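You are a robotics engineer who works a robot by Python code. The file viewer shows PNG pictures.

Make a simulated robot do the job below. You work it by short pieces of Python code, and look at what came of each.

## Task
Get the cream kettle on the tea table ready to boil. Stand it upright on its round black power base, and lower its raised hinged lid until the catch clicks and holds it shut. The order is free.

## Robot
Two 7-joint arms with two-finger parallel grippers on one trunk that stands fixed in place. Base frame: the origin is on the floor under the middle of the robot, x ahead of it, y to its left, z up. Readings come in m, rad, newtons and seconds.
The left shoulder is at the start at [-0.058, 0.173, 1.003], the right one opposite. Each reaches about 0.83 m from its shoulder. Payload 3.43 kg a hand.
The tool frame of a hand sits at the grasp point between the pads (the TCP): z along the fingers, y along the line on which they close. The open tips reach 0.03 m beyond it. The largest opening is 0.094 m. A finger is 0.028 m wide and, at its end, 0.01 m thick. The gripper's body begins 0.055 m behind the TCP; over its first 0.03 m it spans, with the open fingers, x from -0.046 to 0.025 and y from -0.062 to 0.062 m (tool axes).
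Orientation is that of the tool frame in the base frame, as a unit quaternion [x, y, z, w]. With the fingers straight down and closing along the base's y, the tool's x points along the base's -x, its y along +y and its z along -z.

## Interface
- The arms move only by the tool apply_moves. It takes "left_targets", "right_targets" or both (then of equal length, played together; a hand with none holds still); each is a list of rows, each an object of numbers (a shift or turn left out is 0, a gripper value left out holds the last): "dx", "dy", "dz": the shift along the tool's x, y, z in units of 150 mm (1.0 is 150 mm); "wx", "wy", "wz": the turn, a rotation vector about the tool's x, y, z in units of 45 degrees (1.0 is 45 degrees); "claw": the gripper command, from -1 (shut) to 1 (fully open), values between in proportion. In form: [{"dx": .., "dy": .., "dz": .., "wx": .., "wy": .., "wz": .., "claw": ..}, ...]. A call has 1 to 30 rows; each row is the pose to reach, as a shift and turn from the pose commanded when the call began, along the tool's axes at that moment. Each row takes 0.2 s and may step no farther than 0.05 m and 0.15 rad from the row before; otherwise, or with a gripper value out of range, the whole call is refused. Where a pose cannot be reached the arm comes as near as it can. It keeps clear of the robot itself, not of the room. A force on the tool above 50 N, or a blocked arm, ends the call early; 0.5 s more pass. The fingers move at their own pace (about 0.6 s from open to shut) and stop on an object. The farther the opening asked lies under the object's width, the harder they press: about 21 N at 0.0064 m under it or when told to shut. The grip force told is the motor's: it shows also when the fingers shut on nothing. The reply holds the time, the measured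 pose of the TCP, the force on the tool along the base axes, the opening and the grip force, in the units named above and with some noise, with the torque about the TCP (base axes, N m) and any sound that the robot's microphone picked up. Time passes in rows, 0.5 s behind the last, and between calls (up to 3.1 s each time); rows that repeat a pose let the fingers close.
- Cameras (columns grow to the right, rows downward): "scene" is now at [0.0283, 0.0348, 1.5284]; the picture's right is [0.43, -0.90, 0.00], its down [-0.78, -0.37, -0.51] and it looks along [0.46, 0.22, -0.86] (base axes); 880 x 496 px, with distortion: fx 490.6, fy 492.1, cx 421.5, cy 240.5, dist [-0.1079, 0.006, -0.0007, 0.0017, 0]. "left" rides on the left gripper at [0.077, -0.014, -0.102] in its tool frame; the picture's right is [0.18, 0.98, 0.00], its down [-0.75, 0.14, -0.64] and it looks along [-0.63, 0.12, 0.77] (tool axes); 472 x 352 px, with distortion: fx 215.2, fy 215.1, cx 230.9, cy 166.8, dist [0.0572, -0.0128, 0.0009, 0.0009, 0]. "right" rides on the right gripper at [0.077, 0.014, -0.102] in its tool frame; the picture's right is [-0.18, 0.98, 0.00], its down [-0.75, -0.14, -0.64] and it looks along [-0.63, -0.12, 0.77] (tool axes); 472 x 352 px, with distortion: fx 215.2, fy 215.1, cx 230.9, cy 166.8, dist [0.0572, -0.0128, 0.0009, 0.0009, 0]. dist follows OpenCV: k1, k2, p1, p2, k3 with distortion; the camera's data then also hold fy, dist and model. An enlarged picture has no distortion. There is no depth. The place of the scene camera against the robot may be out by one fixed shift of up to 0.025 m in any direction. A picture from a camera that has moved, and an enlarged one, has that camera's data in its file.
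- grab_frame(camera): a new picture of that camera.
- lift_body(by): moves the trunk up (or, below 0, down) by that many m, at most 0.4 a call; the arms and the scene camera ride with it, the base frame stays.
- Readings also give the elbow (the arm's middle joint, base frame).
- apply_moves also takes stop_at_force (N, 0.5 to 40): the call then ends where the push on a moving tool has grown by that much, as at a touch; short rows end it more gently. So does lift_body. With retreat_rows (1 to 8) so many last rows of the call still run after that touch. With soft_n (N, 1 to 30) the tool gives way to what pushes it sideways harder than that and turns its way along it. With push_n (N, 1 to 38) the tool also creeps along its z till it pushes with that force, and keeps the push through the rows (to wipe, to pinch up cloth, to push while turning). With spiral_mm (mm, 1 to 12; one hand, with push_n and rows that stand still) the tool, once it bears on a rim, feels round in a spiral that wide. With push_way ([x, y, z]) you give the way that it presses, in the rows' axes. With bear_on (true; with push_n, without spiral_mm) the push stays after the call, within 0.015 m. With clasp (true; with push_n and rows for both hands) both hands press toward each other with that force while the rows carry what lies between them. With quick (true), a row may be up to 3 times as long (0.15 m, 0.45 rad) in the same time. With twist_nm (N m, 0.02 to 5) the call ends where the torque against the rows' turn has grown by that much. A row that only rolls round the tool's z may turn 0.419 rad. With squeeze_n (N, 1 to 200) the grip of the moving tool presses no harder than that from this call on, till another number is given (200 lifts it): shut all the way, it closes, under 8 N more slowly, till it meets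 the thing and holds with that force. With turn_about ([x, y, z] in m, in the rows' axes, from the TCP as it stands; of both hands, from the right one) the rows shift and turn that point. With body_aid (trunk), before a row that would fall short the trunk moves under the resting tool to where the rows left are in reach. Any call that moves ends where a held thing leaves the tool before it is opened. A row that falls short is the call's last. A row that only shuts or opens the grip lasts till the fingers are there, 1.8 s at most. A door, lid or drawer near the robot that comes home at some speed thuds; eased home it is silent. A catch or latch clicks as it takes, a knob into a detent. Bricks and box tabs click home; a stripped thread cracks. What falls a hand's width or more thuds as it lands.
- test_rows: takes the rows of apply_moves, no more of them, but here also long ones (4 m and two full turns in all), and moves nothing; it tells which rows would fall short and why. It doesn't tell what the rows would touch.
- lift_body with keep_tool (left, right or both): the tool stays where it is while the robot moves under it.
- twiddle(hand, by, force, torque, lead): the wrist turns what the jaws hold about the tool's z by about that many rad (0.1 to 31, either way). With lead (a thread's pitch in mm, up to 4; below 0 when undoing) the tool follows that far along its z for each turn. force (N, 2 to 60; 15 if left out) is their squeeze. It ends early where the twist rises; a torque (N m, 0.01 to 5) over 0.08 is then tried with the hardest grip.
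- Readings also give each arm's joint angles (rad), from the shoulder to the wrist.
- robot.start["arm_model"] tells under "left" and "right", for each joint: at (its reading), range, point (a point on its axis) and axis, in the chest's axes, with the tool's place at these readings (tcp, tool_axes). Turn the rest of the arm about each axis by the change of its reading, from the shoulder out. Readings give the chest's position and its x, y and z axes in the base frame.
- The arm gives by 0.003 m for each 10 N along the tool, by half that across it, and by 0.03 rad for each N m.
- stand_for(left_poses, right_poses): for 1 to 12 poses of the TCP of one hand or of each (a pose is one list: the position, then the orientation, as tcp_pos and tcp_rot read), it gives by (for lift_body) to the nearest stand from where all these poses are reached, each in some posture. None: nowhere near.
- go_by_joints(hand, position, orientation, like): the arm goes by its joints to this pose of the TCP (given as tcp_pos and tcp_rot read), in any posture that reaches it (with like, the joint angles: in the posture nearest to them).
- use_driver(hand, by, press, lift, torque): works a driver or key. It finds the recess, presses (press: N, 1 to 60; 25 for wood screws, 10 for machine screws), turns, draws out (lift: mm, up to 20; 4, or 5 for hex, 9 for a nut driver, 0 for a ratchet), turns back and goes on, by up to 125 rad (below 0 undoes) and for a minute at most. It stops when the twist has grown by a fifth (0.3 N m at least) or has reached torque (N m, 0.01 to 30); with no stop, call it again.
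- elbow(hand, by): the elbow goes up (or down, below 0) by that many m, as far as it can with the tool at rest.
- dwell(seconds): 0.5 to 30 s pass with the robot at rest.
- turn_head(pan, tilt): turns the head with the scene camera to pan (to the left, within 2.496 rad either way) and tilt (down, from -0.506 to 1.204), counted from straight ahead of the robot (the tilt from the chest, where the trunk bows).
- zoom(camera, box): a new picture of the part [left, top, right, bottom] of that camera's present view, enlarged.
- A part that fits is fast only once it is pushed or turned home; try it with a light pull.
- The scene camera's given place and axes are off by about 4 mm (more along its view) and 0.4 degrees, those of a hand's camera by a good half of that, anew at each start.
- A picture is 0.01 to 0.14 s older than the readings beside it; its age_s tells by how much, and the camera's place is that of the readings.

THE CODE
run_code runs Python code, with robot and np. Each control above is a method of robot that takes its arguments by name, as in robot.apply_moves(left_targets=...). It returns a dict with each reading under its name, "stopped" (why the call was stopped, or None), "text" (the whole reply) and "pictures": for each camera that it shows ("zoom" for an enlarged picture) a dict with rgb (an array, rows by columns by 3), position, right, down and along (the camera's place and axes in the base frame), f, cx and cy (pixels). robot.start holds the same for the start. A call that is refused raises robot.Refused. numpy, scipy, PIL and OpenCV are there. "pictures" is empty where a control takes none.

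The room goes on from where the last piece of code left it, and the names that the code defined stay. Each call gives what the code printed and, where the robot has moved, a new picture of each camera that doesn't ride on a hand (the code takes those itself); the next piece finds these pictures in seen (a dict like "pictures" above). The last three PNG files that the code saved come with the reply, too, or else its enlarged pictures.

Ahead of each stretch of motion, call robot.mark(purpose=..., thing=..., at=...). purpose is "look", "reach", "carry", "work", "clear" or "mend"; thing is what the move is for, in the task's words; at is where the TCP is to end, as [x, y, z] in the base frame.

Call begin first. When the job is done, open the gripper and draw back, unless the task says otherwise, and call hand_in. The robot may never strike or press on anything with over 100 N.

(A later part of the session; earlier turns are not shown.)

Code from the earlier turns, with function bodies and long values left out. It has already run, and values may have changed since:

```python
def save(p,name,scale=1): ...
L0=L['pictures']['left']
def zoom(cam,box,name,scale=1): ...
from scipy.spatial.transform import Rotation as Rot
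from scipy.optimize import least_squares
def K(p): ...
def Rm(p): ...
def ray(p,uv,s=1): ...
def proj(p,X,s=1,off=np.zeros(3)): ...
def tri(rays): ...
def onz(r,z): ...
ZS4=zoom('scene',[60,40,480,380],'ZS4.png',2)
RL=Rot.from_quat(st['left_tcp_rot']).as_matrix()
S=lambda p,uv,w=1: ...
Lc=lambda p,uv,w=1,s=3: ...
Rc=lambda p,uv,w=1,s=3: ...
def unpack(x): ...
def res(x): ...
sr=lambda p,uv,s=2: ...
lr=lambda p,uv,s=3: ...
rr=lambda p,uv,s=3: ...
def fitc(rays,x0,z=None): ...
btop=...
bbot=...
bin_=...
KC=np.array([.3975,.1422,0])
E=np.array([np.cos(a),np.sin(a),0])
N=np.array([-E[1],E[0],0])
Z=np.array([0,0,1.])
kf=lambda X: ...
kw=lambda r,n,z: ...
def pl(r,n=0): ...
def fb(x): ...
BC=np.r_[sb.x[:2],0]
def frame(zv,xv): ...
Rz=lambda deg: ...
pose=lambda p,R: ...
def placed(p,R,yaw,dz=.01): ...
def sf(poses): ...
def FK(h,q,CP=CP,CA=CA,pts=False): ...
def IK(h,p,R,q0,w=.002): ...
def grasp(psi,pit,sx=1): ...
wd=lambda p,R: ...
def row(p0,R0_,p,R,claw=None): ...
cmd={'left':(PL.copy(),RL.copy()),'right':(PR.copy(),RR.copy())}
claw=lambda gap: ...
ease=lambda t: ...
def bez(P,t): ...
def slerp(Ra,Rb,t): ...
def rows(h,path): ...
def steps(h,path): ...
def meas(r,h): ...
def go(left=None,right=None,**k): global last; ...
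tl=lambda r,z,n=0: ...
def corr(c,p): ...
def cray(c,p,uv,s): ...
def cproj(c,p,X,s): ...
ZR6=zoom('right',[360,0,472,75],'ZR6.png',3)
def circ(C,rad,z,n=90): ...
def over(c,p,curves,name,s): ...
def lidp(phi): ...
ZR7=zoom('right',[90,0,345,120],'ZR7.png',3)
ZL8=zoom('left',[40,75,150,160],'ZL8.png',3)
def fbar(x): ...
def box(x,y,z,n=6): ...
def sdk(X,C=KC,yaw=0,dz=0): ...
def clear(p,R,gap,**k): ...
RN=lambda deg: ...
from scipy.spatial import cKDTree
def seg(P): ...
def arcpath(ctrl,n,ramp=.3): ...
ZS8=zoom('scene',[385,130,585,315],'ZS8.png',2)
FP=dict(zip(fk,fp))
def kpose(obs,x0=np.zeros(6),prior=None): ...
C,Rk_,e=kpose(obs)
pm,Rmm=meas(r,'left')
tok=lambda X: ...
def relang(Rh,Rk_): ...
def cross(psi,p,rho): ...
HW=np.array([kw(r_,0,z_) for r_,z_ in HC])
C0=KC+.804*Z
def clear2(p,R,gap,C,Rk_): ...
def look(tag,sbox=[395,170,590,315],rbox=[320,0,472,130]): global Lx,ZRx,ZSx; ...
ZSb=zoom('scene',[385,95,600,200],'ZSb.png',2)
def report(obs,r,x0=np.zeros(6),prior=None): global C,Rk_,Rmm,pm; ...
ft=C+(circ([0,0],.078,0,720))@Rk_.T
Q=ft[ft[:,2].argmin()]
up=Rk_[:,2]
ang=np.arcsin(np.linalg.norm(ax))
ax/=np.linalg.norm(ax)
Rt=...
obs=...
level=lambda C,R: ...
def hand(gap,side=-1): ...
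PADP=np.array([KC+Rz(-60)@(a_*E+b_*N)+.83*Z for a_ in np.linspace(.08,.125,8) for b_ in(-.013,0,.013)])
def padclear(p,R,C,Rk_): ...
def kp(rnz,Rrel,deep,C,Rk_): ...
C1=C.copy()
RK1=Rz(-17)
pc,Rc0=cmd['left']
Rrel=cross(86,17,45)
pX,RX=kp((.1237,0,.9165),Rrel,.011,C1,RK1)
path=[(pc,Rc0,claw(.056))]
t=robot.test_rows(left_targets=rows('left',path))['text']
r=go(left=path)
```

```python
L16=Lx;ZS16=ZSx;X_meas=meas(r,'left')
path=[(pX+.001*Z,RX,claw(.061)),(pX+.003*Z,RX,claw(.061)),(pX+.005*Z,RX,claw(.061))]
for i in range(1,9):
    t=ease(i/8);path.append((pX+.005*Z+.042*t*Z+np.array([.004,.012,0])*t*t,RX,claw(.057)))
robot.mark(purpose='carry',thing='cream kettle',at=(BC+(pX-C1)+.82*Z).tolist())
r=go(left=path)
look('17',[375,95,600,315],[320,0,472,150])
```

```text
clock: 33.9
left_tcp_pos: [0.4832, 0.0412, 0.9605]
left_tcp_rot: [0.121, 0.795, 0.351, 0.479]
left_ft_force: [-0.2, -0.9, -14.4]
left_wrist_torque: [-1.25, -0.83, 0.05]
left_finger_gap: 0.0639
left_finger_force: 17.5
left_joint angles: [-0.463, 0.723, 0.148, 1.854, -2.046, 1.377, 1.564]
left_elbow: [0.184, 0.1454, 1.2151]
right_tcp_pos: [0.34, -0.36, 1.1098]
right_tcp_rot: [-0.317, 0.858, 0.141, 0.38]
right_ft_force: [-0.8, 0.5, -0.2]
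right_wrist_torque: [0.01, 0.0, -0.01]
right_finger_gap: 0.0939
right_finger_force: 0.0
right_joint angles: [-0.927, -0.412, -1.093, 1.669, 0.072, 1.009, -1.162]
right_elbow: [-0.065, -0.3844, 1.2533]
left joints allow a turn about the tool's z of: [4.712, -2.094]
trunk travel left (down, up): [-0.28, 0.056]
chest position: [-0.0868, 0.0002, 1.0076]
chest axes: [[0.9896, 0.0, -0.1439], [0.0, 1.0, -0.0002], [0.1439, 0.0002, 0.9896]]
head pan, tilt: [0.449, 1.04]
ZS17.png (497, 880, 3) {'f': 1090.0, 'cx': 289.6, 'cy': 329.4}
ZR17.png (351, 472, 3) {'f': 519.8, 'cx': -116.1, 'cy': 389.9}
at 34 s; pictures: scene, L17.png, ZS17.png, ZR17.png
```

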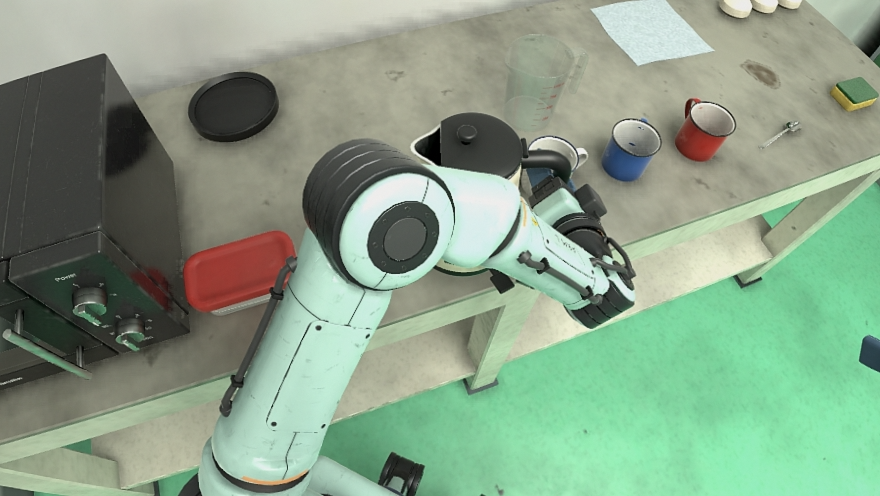

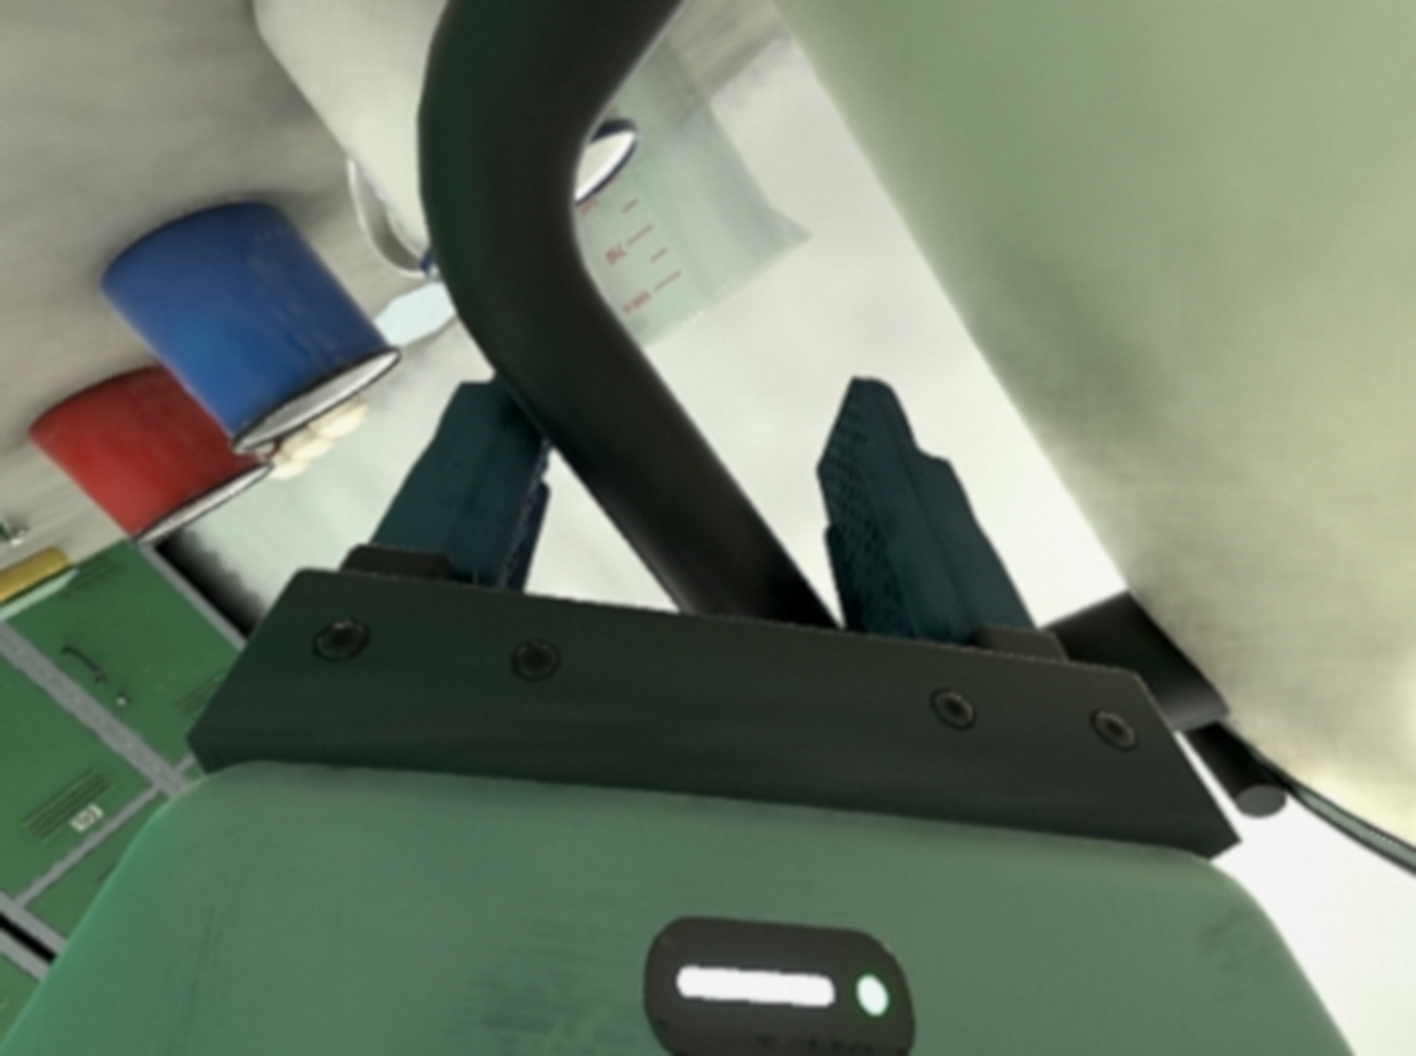

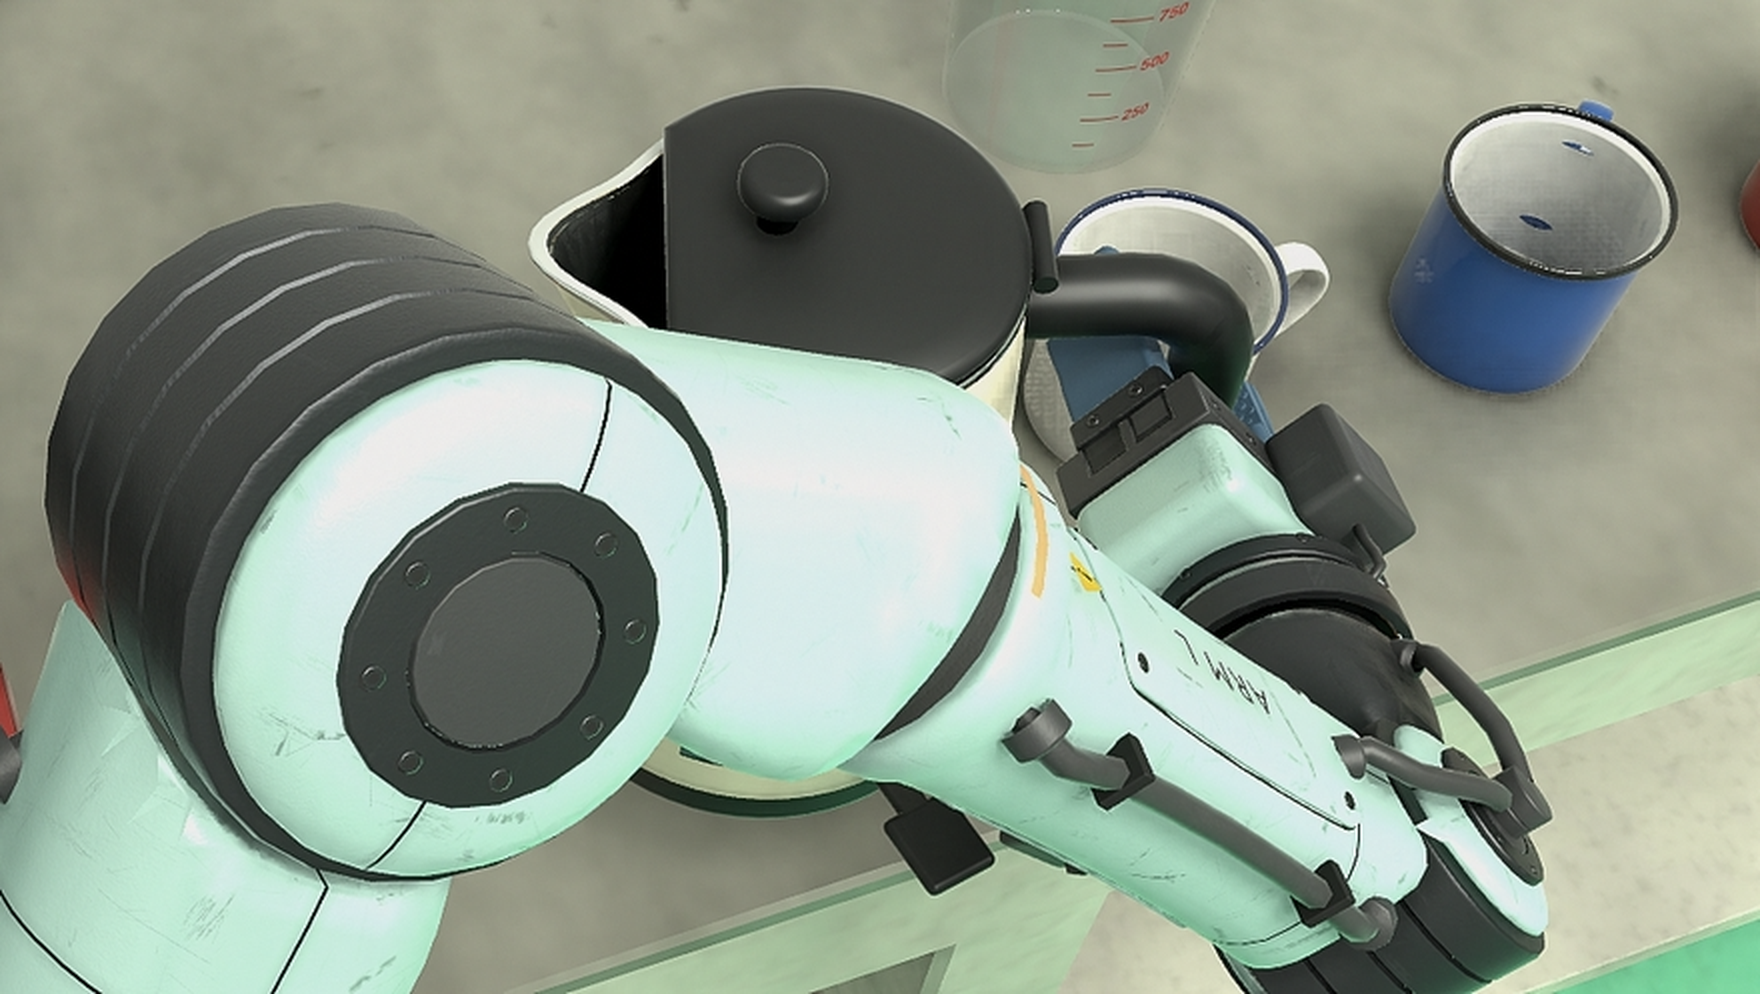

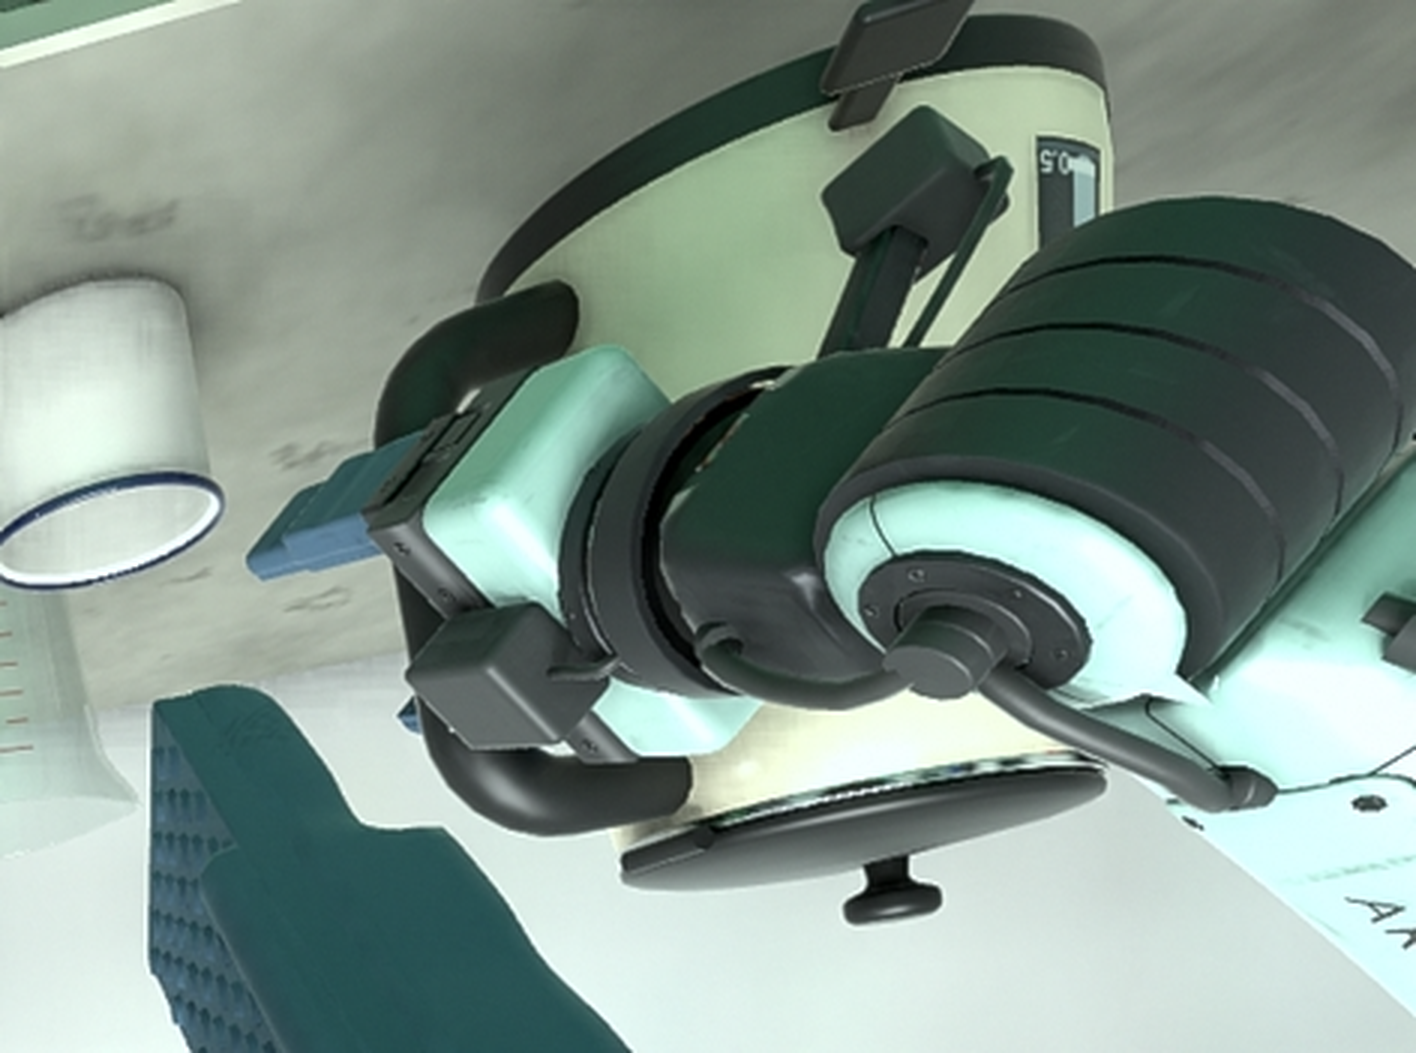

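```python
L17=Lx
obs=[(k,sr(ZSx,u)) for k,u in dict(lidfar=(665,128),hinge=(1045,285),knob=(783,183),spout=(528,243),pad=(939,842)).items()]+[(k,rr(ZRx,u)) for k,u in dict(knob=(893,904),hinge=(703,838),wBR=(1037,136),wBL=(1100,149)).items()]
report(obs,r)
Crel=Rmm.T@(C-pm);Rrel_k=Rmm.T@Rk_
# microwave: top corners lie straight over the bottom ones
for ub,ut in(((692,840),(425,615)),((645,372),(422,52))):
    B=onz(sr(ZS4,ub),.815);o,d=sr(ZS4,ut);X,e=tri([(o,d),(B,Z)]);print(B,X,e)
MW0=onz(sr(ZS4,(692,840)),.815);u_=np.array([1,1,0])/2**.5;v_=np.array([-1,1,0])/2**.5
def dmw(X):
    X=np.atleast_2d(X);a=(X-MW0)@u_;b=(X-MW0)@v_
    return np.sqrt(np.maximum(np.maximum(-a,a-.35),0)**2+np.maximum(-b,0)**2+np.maximum(X[:,2]-1.068,0)**2).min()
pc,Rc0=cmd['left']
for dy in(8,0,-8):
    ql=np.array(r['left_joint angles']);print('dyaw',dy);pp=[]
    for t in np.linspace(.1,1.1,11):
        tt=min(t,1);Ct=C+(BC+.85*Z-C)*tt-(.035*Z if t>1.01 else 0);Ry=Rz(dy*tt)
        pp.append((Ct+Ry@(pc-C),Ry@Rc0))
        ql,e=IK('left',*pp[-1],ql);P=FK('left',ql,pts=True)[2]
        if t>.55:print(round(t,1),ql.round(2),P[3],P[5],round(dmw(seg(P)),3),round(wd(*pp[-1]),3))
    print(robot.test_rows(left_targets=rows('left',pp))['text'])
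```

```text
foot centre [0.4138 0.1496 0.8536] res 1.5 yaw -14.4 lean E,N [2.2253 0.9435]
lowest [0.4711 0.0967 0.8504]
tcp in kettle [0.1237 0.0123 0.916 ] rel [89.4089 16.2042 42.5484]
load line -0.10335793031934272 -0.01321303249660024 com(z=.07) -0.12519309078275426 -0.013037381264030682 low -0.05515747249012299 0.013740351455454615
 rib -1 z_tool -0.0219 dist 0.0146 handle pt [0.1219 0.9521]
 rib 1 z_tool -0.0037 dist 0.0144 handle pt [0.1259 0.8866]
[0.0973 0.453  0.815 ] [0.0977 0.4529 1.0639] [np.float64(0.00046084926506887054), np.float64(0.0004608492650688419)]
[0.3457 0.698  0.815 ] [0.3451 0.6983 1.0667] [np.float64(0.0006692803024868146), np.float64(0.0006692803024867614)]
dyaw 8
0.6 [ 0.07  0.51 -0.08  1.74 -2.51  0.78  1.69] [0.1637 0.2785 1.2162] [0.3881 0.2634 1.018 ] 0.222 0.454
0.7 [ 0.16  0.54 -0.1   1.62 -2.57  0.66  1.72] [0.1674 0.2942 1.2037] [0.4014 0.3158 1.0176] 0.209 0.48
0.8 [ 0.25  0.59 -0.11  1.46 -2.62  0.54  1.74] [0.1736 0.3102 1.1856] [0.4146 0.3684 1.0172] 0.191 0.511
0.9 [ 0.34  0.67 -0.11  1.25 -2.64  0.4   1.75] [0.1821 0.3265 1.1599] [0.428  0.4209 1.0169] 0.172 0.545
1.0 [ 0.4   0.79 -0.16  0.97 -2.61  0.23  1.74] [0.1942 0.3405 1.122 ] [0.4413 0.4735 1.0165] 0.154 0.582
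1.1 [ 0.45  0.85 -0.08  0.97 -2.7   0.29  1.79] [0.1971 0.3487 1.1025] [0.4413 0.4735 0.9815] 0.146 0.582
every row is in reach
dyaw 0
0.6 [ 0.1   0.47 -0.07  1.81 -2.65  0.75  1.78] [0.1531 0.285  1.2234] [0.371  0.2715 1.018 ] 0.22 0.439
0.7 [ 0.21  0.49 -0.08  1.7  -2.76  0.64  1.84] [0.1545 0.3024 1.2123] [0.3813 0.3251 1.0176] 0.206 0.464
0.8 [ 0.43  0.54  0.1   1.55 -2.84  0.53  1.8 ] [0.1517 0.3351 1.1914] [0.3917 0.3788 1.0173] 0.173 0.494
0.9 [ 0.69  0.63  0.38  1.36 -2.84  0.42  1.61] [0.1439 0.3753 1.158 ] [0.4021 0.4324 1.0169] 0.128 0.527
1.0 [ 0.76  0.74  0.45  1.11 -2.84  0.26  1.52] [0.1488 0.3927 1.1243] [0.4124 0.4861 1.0165] 0.097 0.564
1.1 [ 0.87  0.85  0.67  1.11 -2.84  0.33  1.34] [0.1432 0.4128 1.091 ] [0.4124 0.4861 0.9815] 0.065 0.564
every row is in reach
dyaw -8
0.6 [ 0.14  0.43 -0.06  1.87 -2.8   0.73  1.86] [0.1426 0.2919 1.2296] [0.3546 0.2809 1.018 ] 0.218 0.426
0.7 [ 0.72  0.5   0.55  1.76 -2.84  0.67  1.59] [0.1219 0.3645 1.1944] [0.3624 0.3362 1.0177] 0.152 0.45
0.8 [ 1.01  0.65  0.9   1.62 -2.84  0.56  1.33] [0.1031 0.4127 1.1521] [0.3701 0.3917 1.0173] 0.09 0.48
0.9 [ 1.08  0.75  0.96  1.44 -2.84  0.4   1.21] [0.0988 0.4301 1.1251] [0.3778 0.4472 1.0169] 0.059 0.514
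1.0 [ 1.05  0.81  0.92  1.2  -2.84  0.2   1.17] [0.1073 0.434  1.1041] [0.3856 0.5027 1.0165] 0.042 0.552
1.1 [ 1.1   0.94  1.05  1.2  -2.84  0.25  1.01] [0.1037 0.4475 1.0672] [0.3856 0.5027 0.9815] 0.008 0.552
every row is in reach
at 34 s; pictures: scene
```

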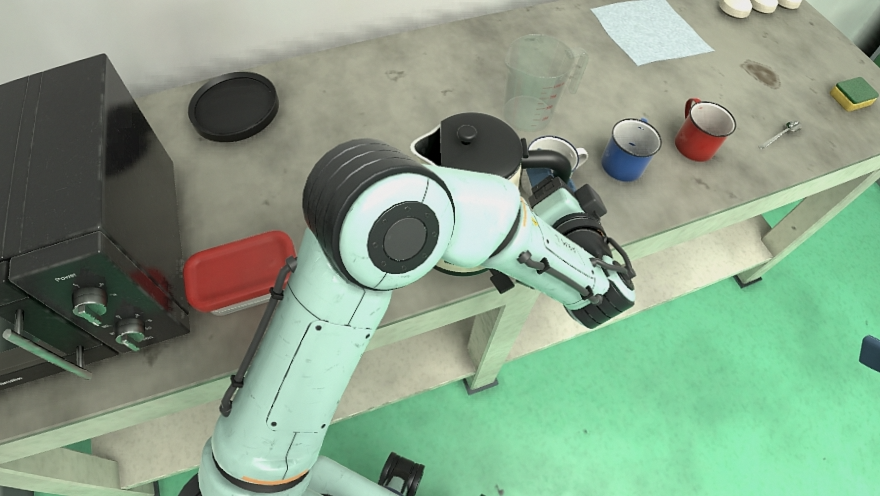

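```python
def levelrot(Rk_):
    up=Rk_[:,2];ax=np.cross(up,Z);s_=np.linalg.norm(ax);return ax/s_*np.arcsin(s_)
lv=levelrot(Rk_)*.85
Cm=np.array([.485,.52,.853])
ctrl=[C,C+[-.003,.12,.003],Cm-[.025,.12,0],Cm]
path=[]
for Ct,f in arcpath(ctrl,17,.42):
    Rt=Rz(9*ease(f))@Rot.from_rotvec(lv*f).as_matrix();path.append((Ct+Rt@(pc-C),Rt@Rc0))
mug=circ([.5884,.0608],.044,.897)
print(steps('left',path),min(cKDTree(mug).query(q[0]+hand(.064)['fing']@q[1].T)[0].min() for q in path))
t=robot.test_rows(left_targets=rows('left',path))['text'];print(t);assert 'every' in t
robot.mark(purpose='carry',thing='cream kettle',at=(BC+.815*Z+Rt@(pc-C)).tolist())
r=go(left=path)
P=FK('left',np.array(r['left_joint angles']),pts=True)[2];print('arm to microwave',dmw(seg(P)))
pm,Rmm=meas(r,'left');print(pm+Rmm@Crel)
look('18',[170,20,400,210],[330,20,472,130])
```

```text
(np.float64(0.04097844758312831), 0.025182214594038348) 0.040189385564276196
every row is in reach
clock: 37.9
left_tcp_pos: [0.5662, 0.4262, 0.9636]
left_tcp_rot: [0.048, 0.798, 0.384, 0.462]
left_ft_force: [-0.5, 0.7, -13.8]
left_wrist_torque: [-1.1, -1.03, 0.0]
left_finger_gap: 0.0639
left_finger_force: 18.0
left_joint angles: [0.147, 0.548, -0.089, 1.595, -2.482, 0.707, 1.689]
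left_elbow: [0.1687, 0.2934, 1.2038]
right_tcp_pos: [0.3409, -0.3587, 1.1103]
right_tcp_rot: [-0.317, 0.858, 0.141, 0.38]
right_ft_force: [0.9, 0.3, 0.1]
right_wrist_torque: [0.01, 0.02, -0.03]
right_finger_gap: 0.0939
right_finger_force: 0.2
right_joint angles: [-0.927, -0.412, -1.093, 1.669, 0.072, 1.009, -1.162]
right_elbow: [-0.065, -0.3844, 1.2533]
left joints allow a turn about the tool's z of: [5.76, -2.443]
trunk travel left (down, up): [-0.28, 0.056]
chest position: [-0.0867, 0.0007, 1.0076]
chest axes: [[0.9896, -0.0001, -0.144], [0.0, 1.0, -0.0008], [0.144, 0.0008, 0.9896]]
head pan, tilt: [0.449, 1.04]
arm to microwave 0.2104447185408549
[0.4837 0.5207 0.8529]
ZS18.png (497, 880, 3) {'f': 1206.6, 'cx': 794.4, 'cy': 572.1}
ZR18.png (351, 472, 3) {'f': 703.9, 'cx': -296.0, 'cy': 466.2}
at 38 s; pictures: scene, L18.png, ZS18.png, ZR18.png
```

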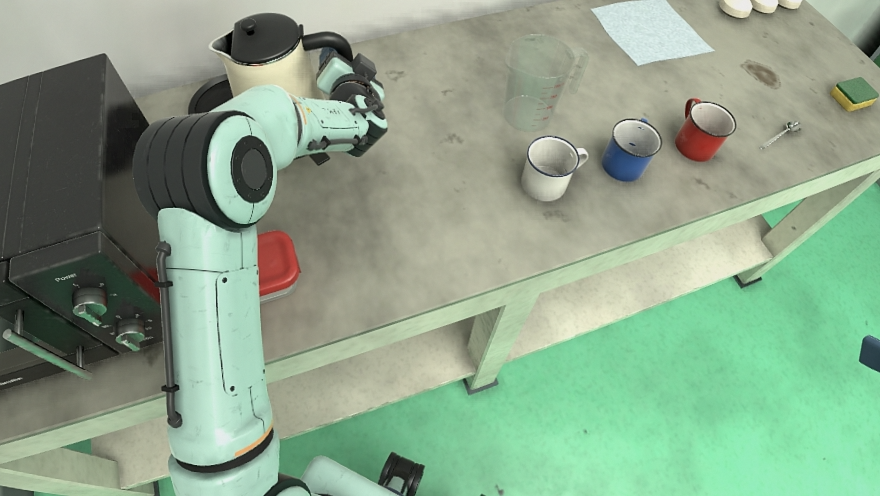

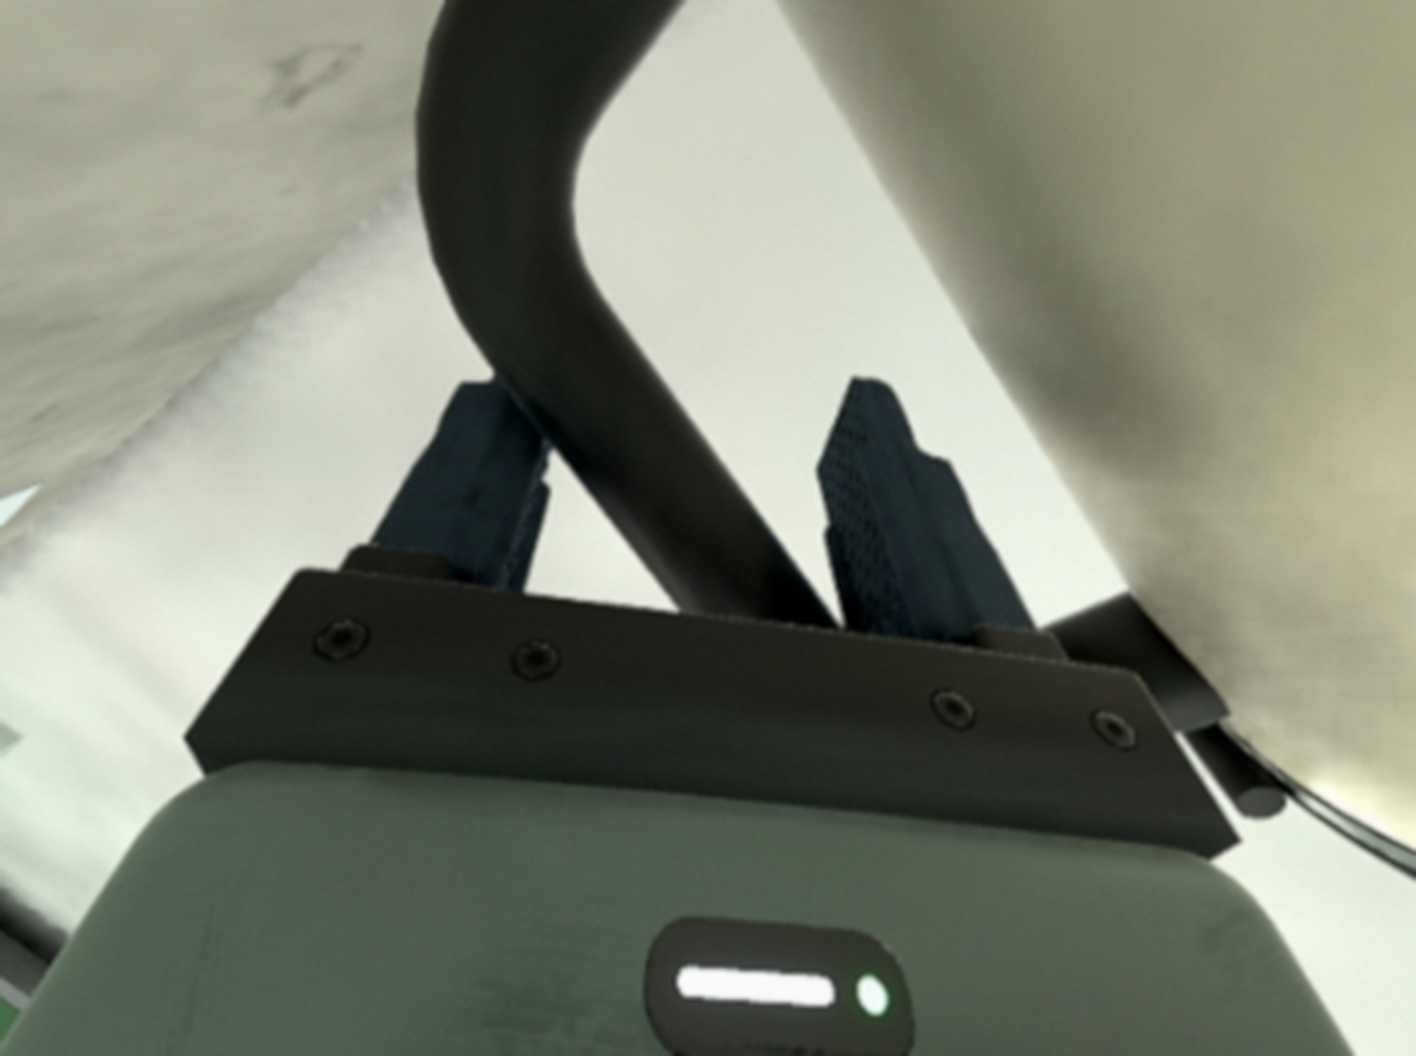

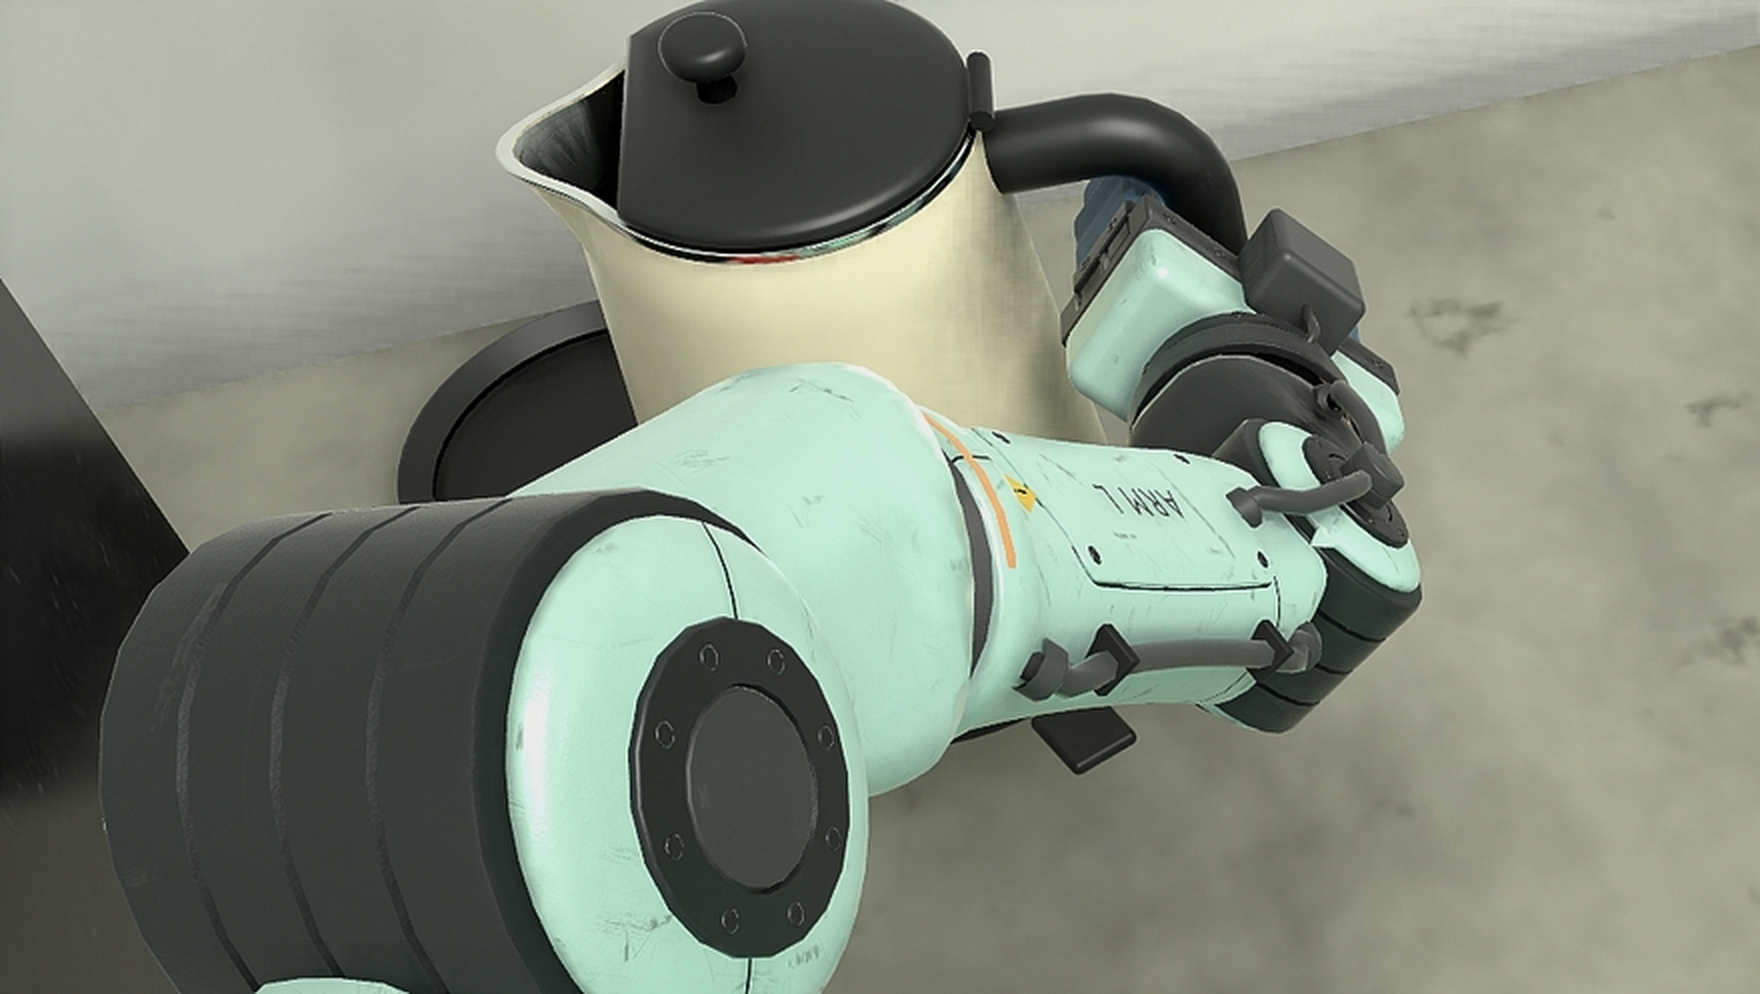

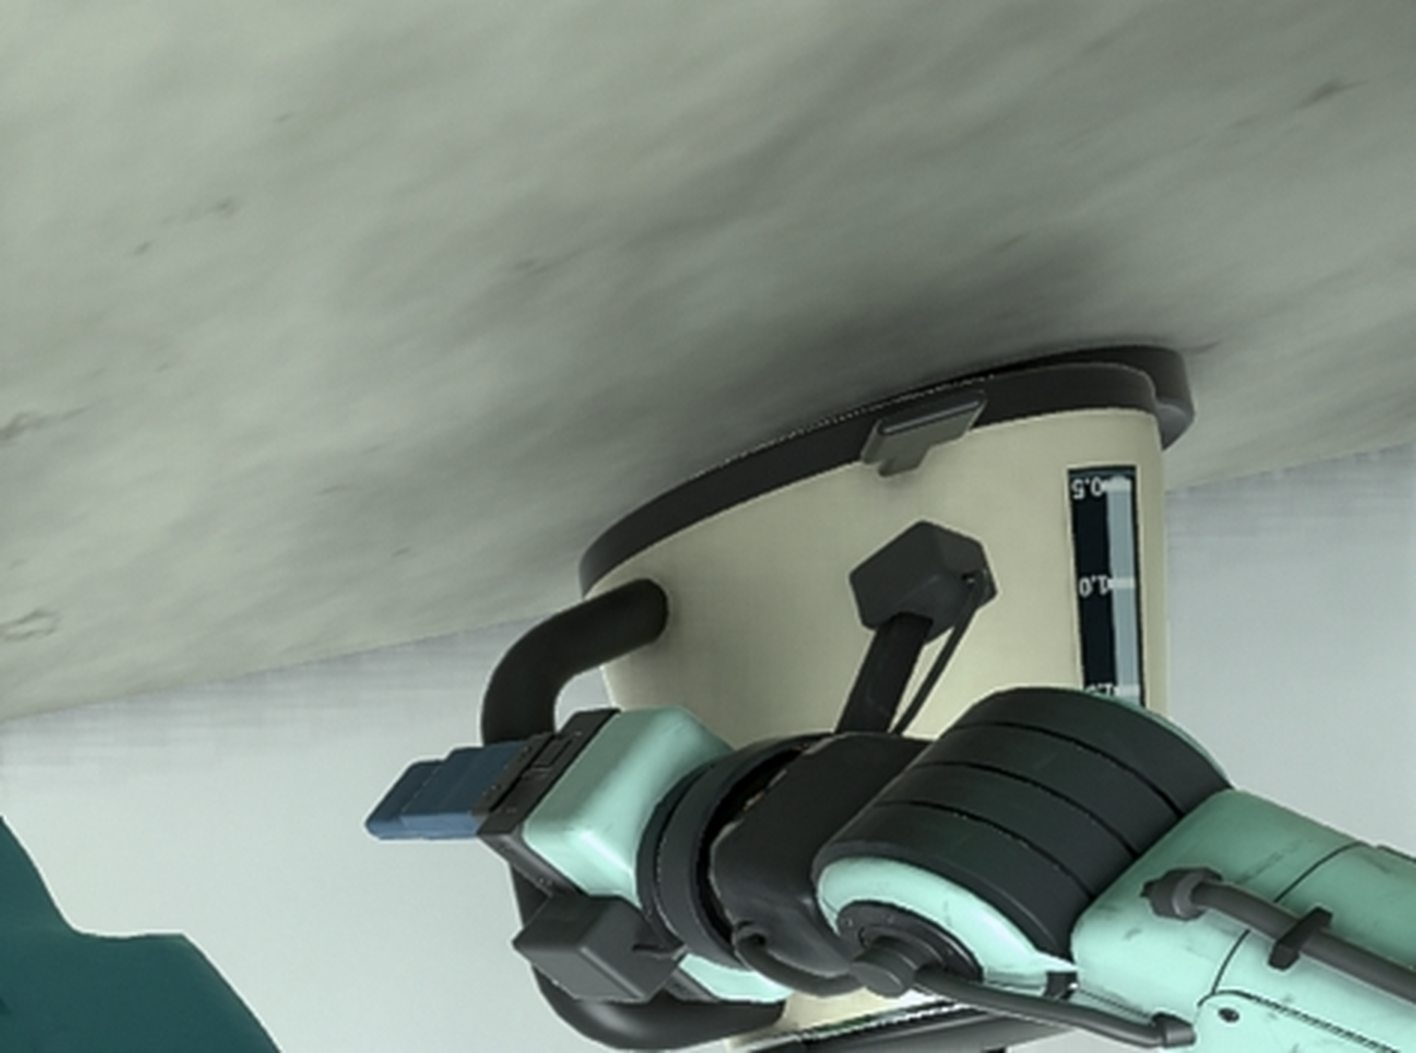

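```python
obs=[(k,sr(ZSx,u)) for k,u in dict(lidfar=(629,37),lidnear=(617,216),hinge=(983,121),knob=(703,47),spout=(495,150)).items()]+[(k,rr(ZRx,u)) for k,u in dict(wBR=(1068,469),wBL=(1137,466)).items()]
Ck=pm+Rmm@Crel;Rkk=Rmm@Rrel_k
report(obs,r,np.r_[Ck-C0,Rot.from_matrix(Rkk).as_rotvec()])
print('kinematic',Ck,np.degrees(levelrot(Rkk)))
for k,(o,d) in obs:
    X=Ck+Rkk@(FP[k]-C0);print(k,((o+d*((X-o)@d))-X)*1000)
btop2=btop+[rr(ZR6,u) for u in[(165,640),(310,702),(600,655),(900,545),(1200,368),(1380,215),(1300,35),(900,125),(500,310),(250,500)]]
def fb(x):
    r_=[]
    for rays,rad,z in((btop2,x[2],x[3]),(bbot,x[4],x[5]),(bin_,x[6],x[7])):
        r_+=[(np.linalg.norm(onz(q,z)[:2]-x[:2])-rad)*abs(q[1][2]) for q in rays]
    return r_+[(x[5]-.804)*.7]
sb=least_squares(fb,[.518,.687,.09,.82,.09,.8,.08,.81]);print(sb.x,np.std(sb.fun))
```

```text
foot centre [0.4819 0.5173 0.8521] res 1.5 yaw -6.0 lean E,N [0.4304 0.9877]
lowest [0.5586 0.5311 0.8506]
tcp in kettle [0.1221 0.0155 0.9167] rel [88.5803 15.1769 42.701 ]
load line -0.1080337352526759 -0.015912344282941034 com(z=.07) -0.12236998854644288 -0.016195632722505307 low -0.09053484208542759 0.05355268322458851
 rib -1 z_tool -0.0247 dist 0.0158 handle pt [0.1218 0.954 ]
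 rib 1 z_tool -0.0076 dist 0.013 handle pt [0.1258 0.8884]
kinematic [0.4837 0.5207 0.8529] [-0.5154 -0.314   0.    ]
lidfar [ 0.8763 -1.5208 -0.9097]
lidnear [0.0507 0.4273 0.5086]
hinge [ 1.0255 -2.1701 -0.9421]
knob [ 0.6819 -0.6095  0.0134]
spout [ 0.8761 -1.2991 -0.7683]
wBR [-1.2659  0.1814 -0.2781]
wBL [-1.6869  0.0886 -0.8739]
[0.5144 0.6821 0.0895 0.8257 0.0887 0.8045 0.0783 0.8197] 0.0005573415296358894
at 38 s; pictures: none, as the robot has not moved
```

```python
BCc=np.r_[sb.x[:2],0];BC=np.array([.5155,.684,0])
pc,Rc0=cmd['left'];lv=(levelrot(Rkk)+levelrot(Rk_))/2
Ch=BC+.838*Z
ctrl=[Ck,Ck+(Ch-Ck)*[.5,.5,0],Ch+[-.003,-.015,.012],Ch]
path=[]
for Ct,f in arcpath(ctrl,12,.48):
    Rt=Rot.from_rotvec(lv*f).as_matrix();path.append((Ct+Rt@(pc-Ck),Rt@Rc0))
t=robot.test_rows(left_targets=rows('left',path+[(path[-1][0]-.025*Z,path[-1][1])]))['text'];print(t);assert 'every' in t
r=go(left=path)
P=FK('left',np.array(r['left_joint angles']),pts=True)[2];print('arm to microwave',dmw(seg(P)))
pm,Rmm=meas(r,'left');Ck=pm+Rmm@Crel;Rkk=Rmm@Rrel_k;print(Ck,np.degrees(levelrot(Rkk)))
look('19',[160,40,320,155],[350,40,465,115])
```

```text
every row is in reach
clock: 43.1
left_tcp_pos: [0.598, 0.5902, 0.9497]
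left_tcp_rot: [0.045, 0.797, 0.382, 0.466]
left_ft_force: [0.3, -0.1, -13.9]
left_wrist_torque: [-1.04, -1.02, 0.0]
left_finger_gap: 0.0639
left_finger_force: 17.7
left_joint angles: [0.475, 0.789, -0.01, 0.997, -2.623, 0.297, 1.702]
left_elbow: [0.1868, 0.3507, 1.1194]
right_tcp_pos: [0.341, -0.3584, 1.1104]
right_tcp_rot: [-0.316, 0.858, 0.14, 0.38]
right_ft_force: [0.6, 0.9, -0.2]
right_wrist_torque: [-0.02, -0.01, -0.01]
right_finger_gap: 0.0939
right_finger_force: 0.0
right_joint angles: [-0.927, -0.412, -1.093, 1.669, 0.072, 1.009, -1.162]
right_elbow: [-0.065, -0.3844, 1.2533]
left joints allow a turn about the tool's z of: [5.236, -2.967]
trunk travel left (down, up): [-0.28, 0.056]
chest position: [-0.0871, 0.002, 1.0077]
chest axes: [[0.9896, -0.0001, -0.144], [0.0, 1.0, -0.001], [0.144, 0.001, 0.9896]]
head pan, tilt: [0.449, 1.04]
arm to microwave 0.14271370195714378
[0.5166 0.6841 0.8377] [-0.1957  0.2258  0.    ]
ZS19.png (497, 880, 3) {'f': 1950.2, 'cx': 1193.8, 'cy': 839.1}
ZR19.png (351, 472, 3) {'f': 946.3, 'cx': -507.9, 'cy': 555.2}
at 43 s; pictures: scene, L19.png, ZS19.png, ZR19.png
```

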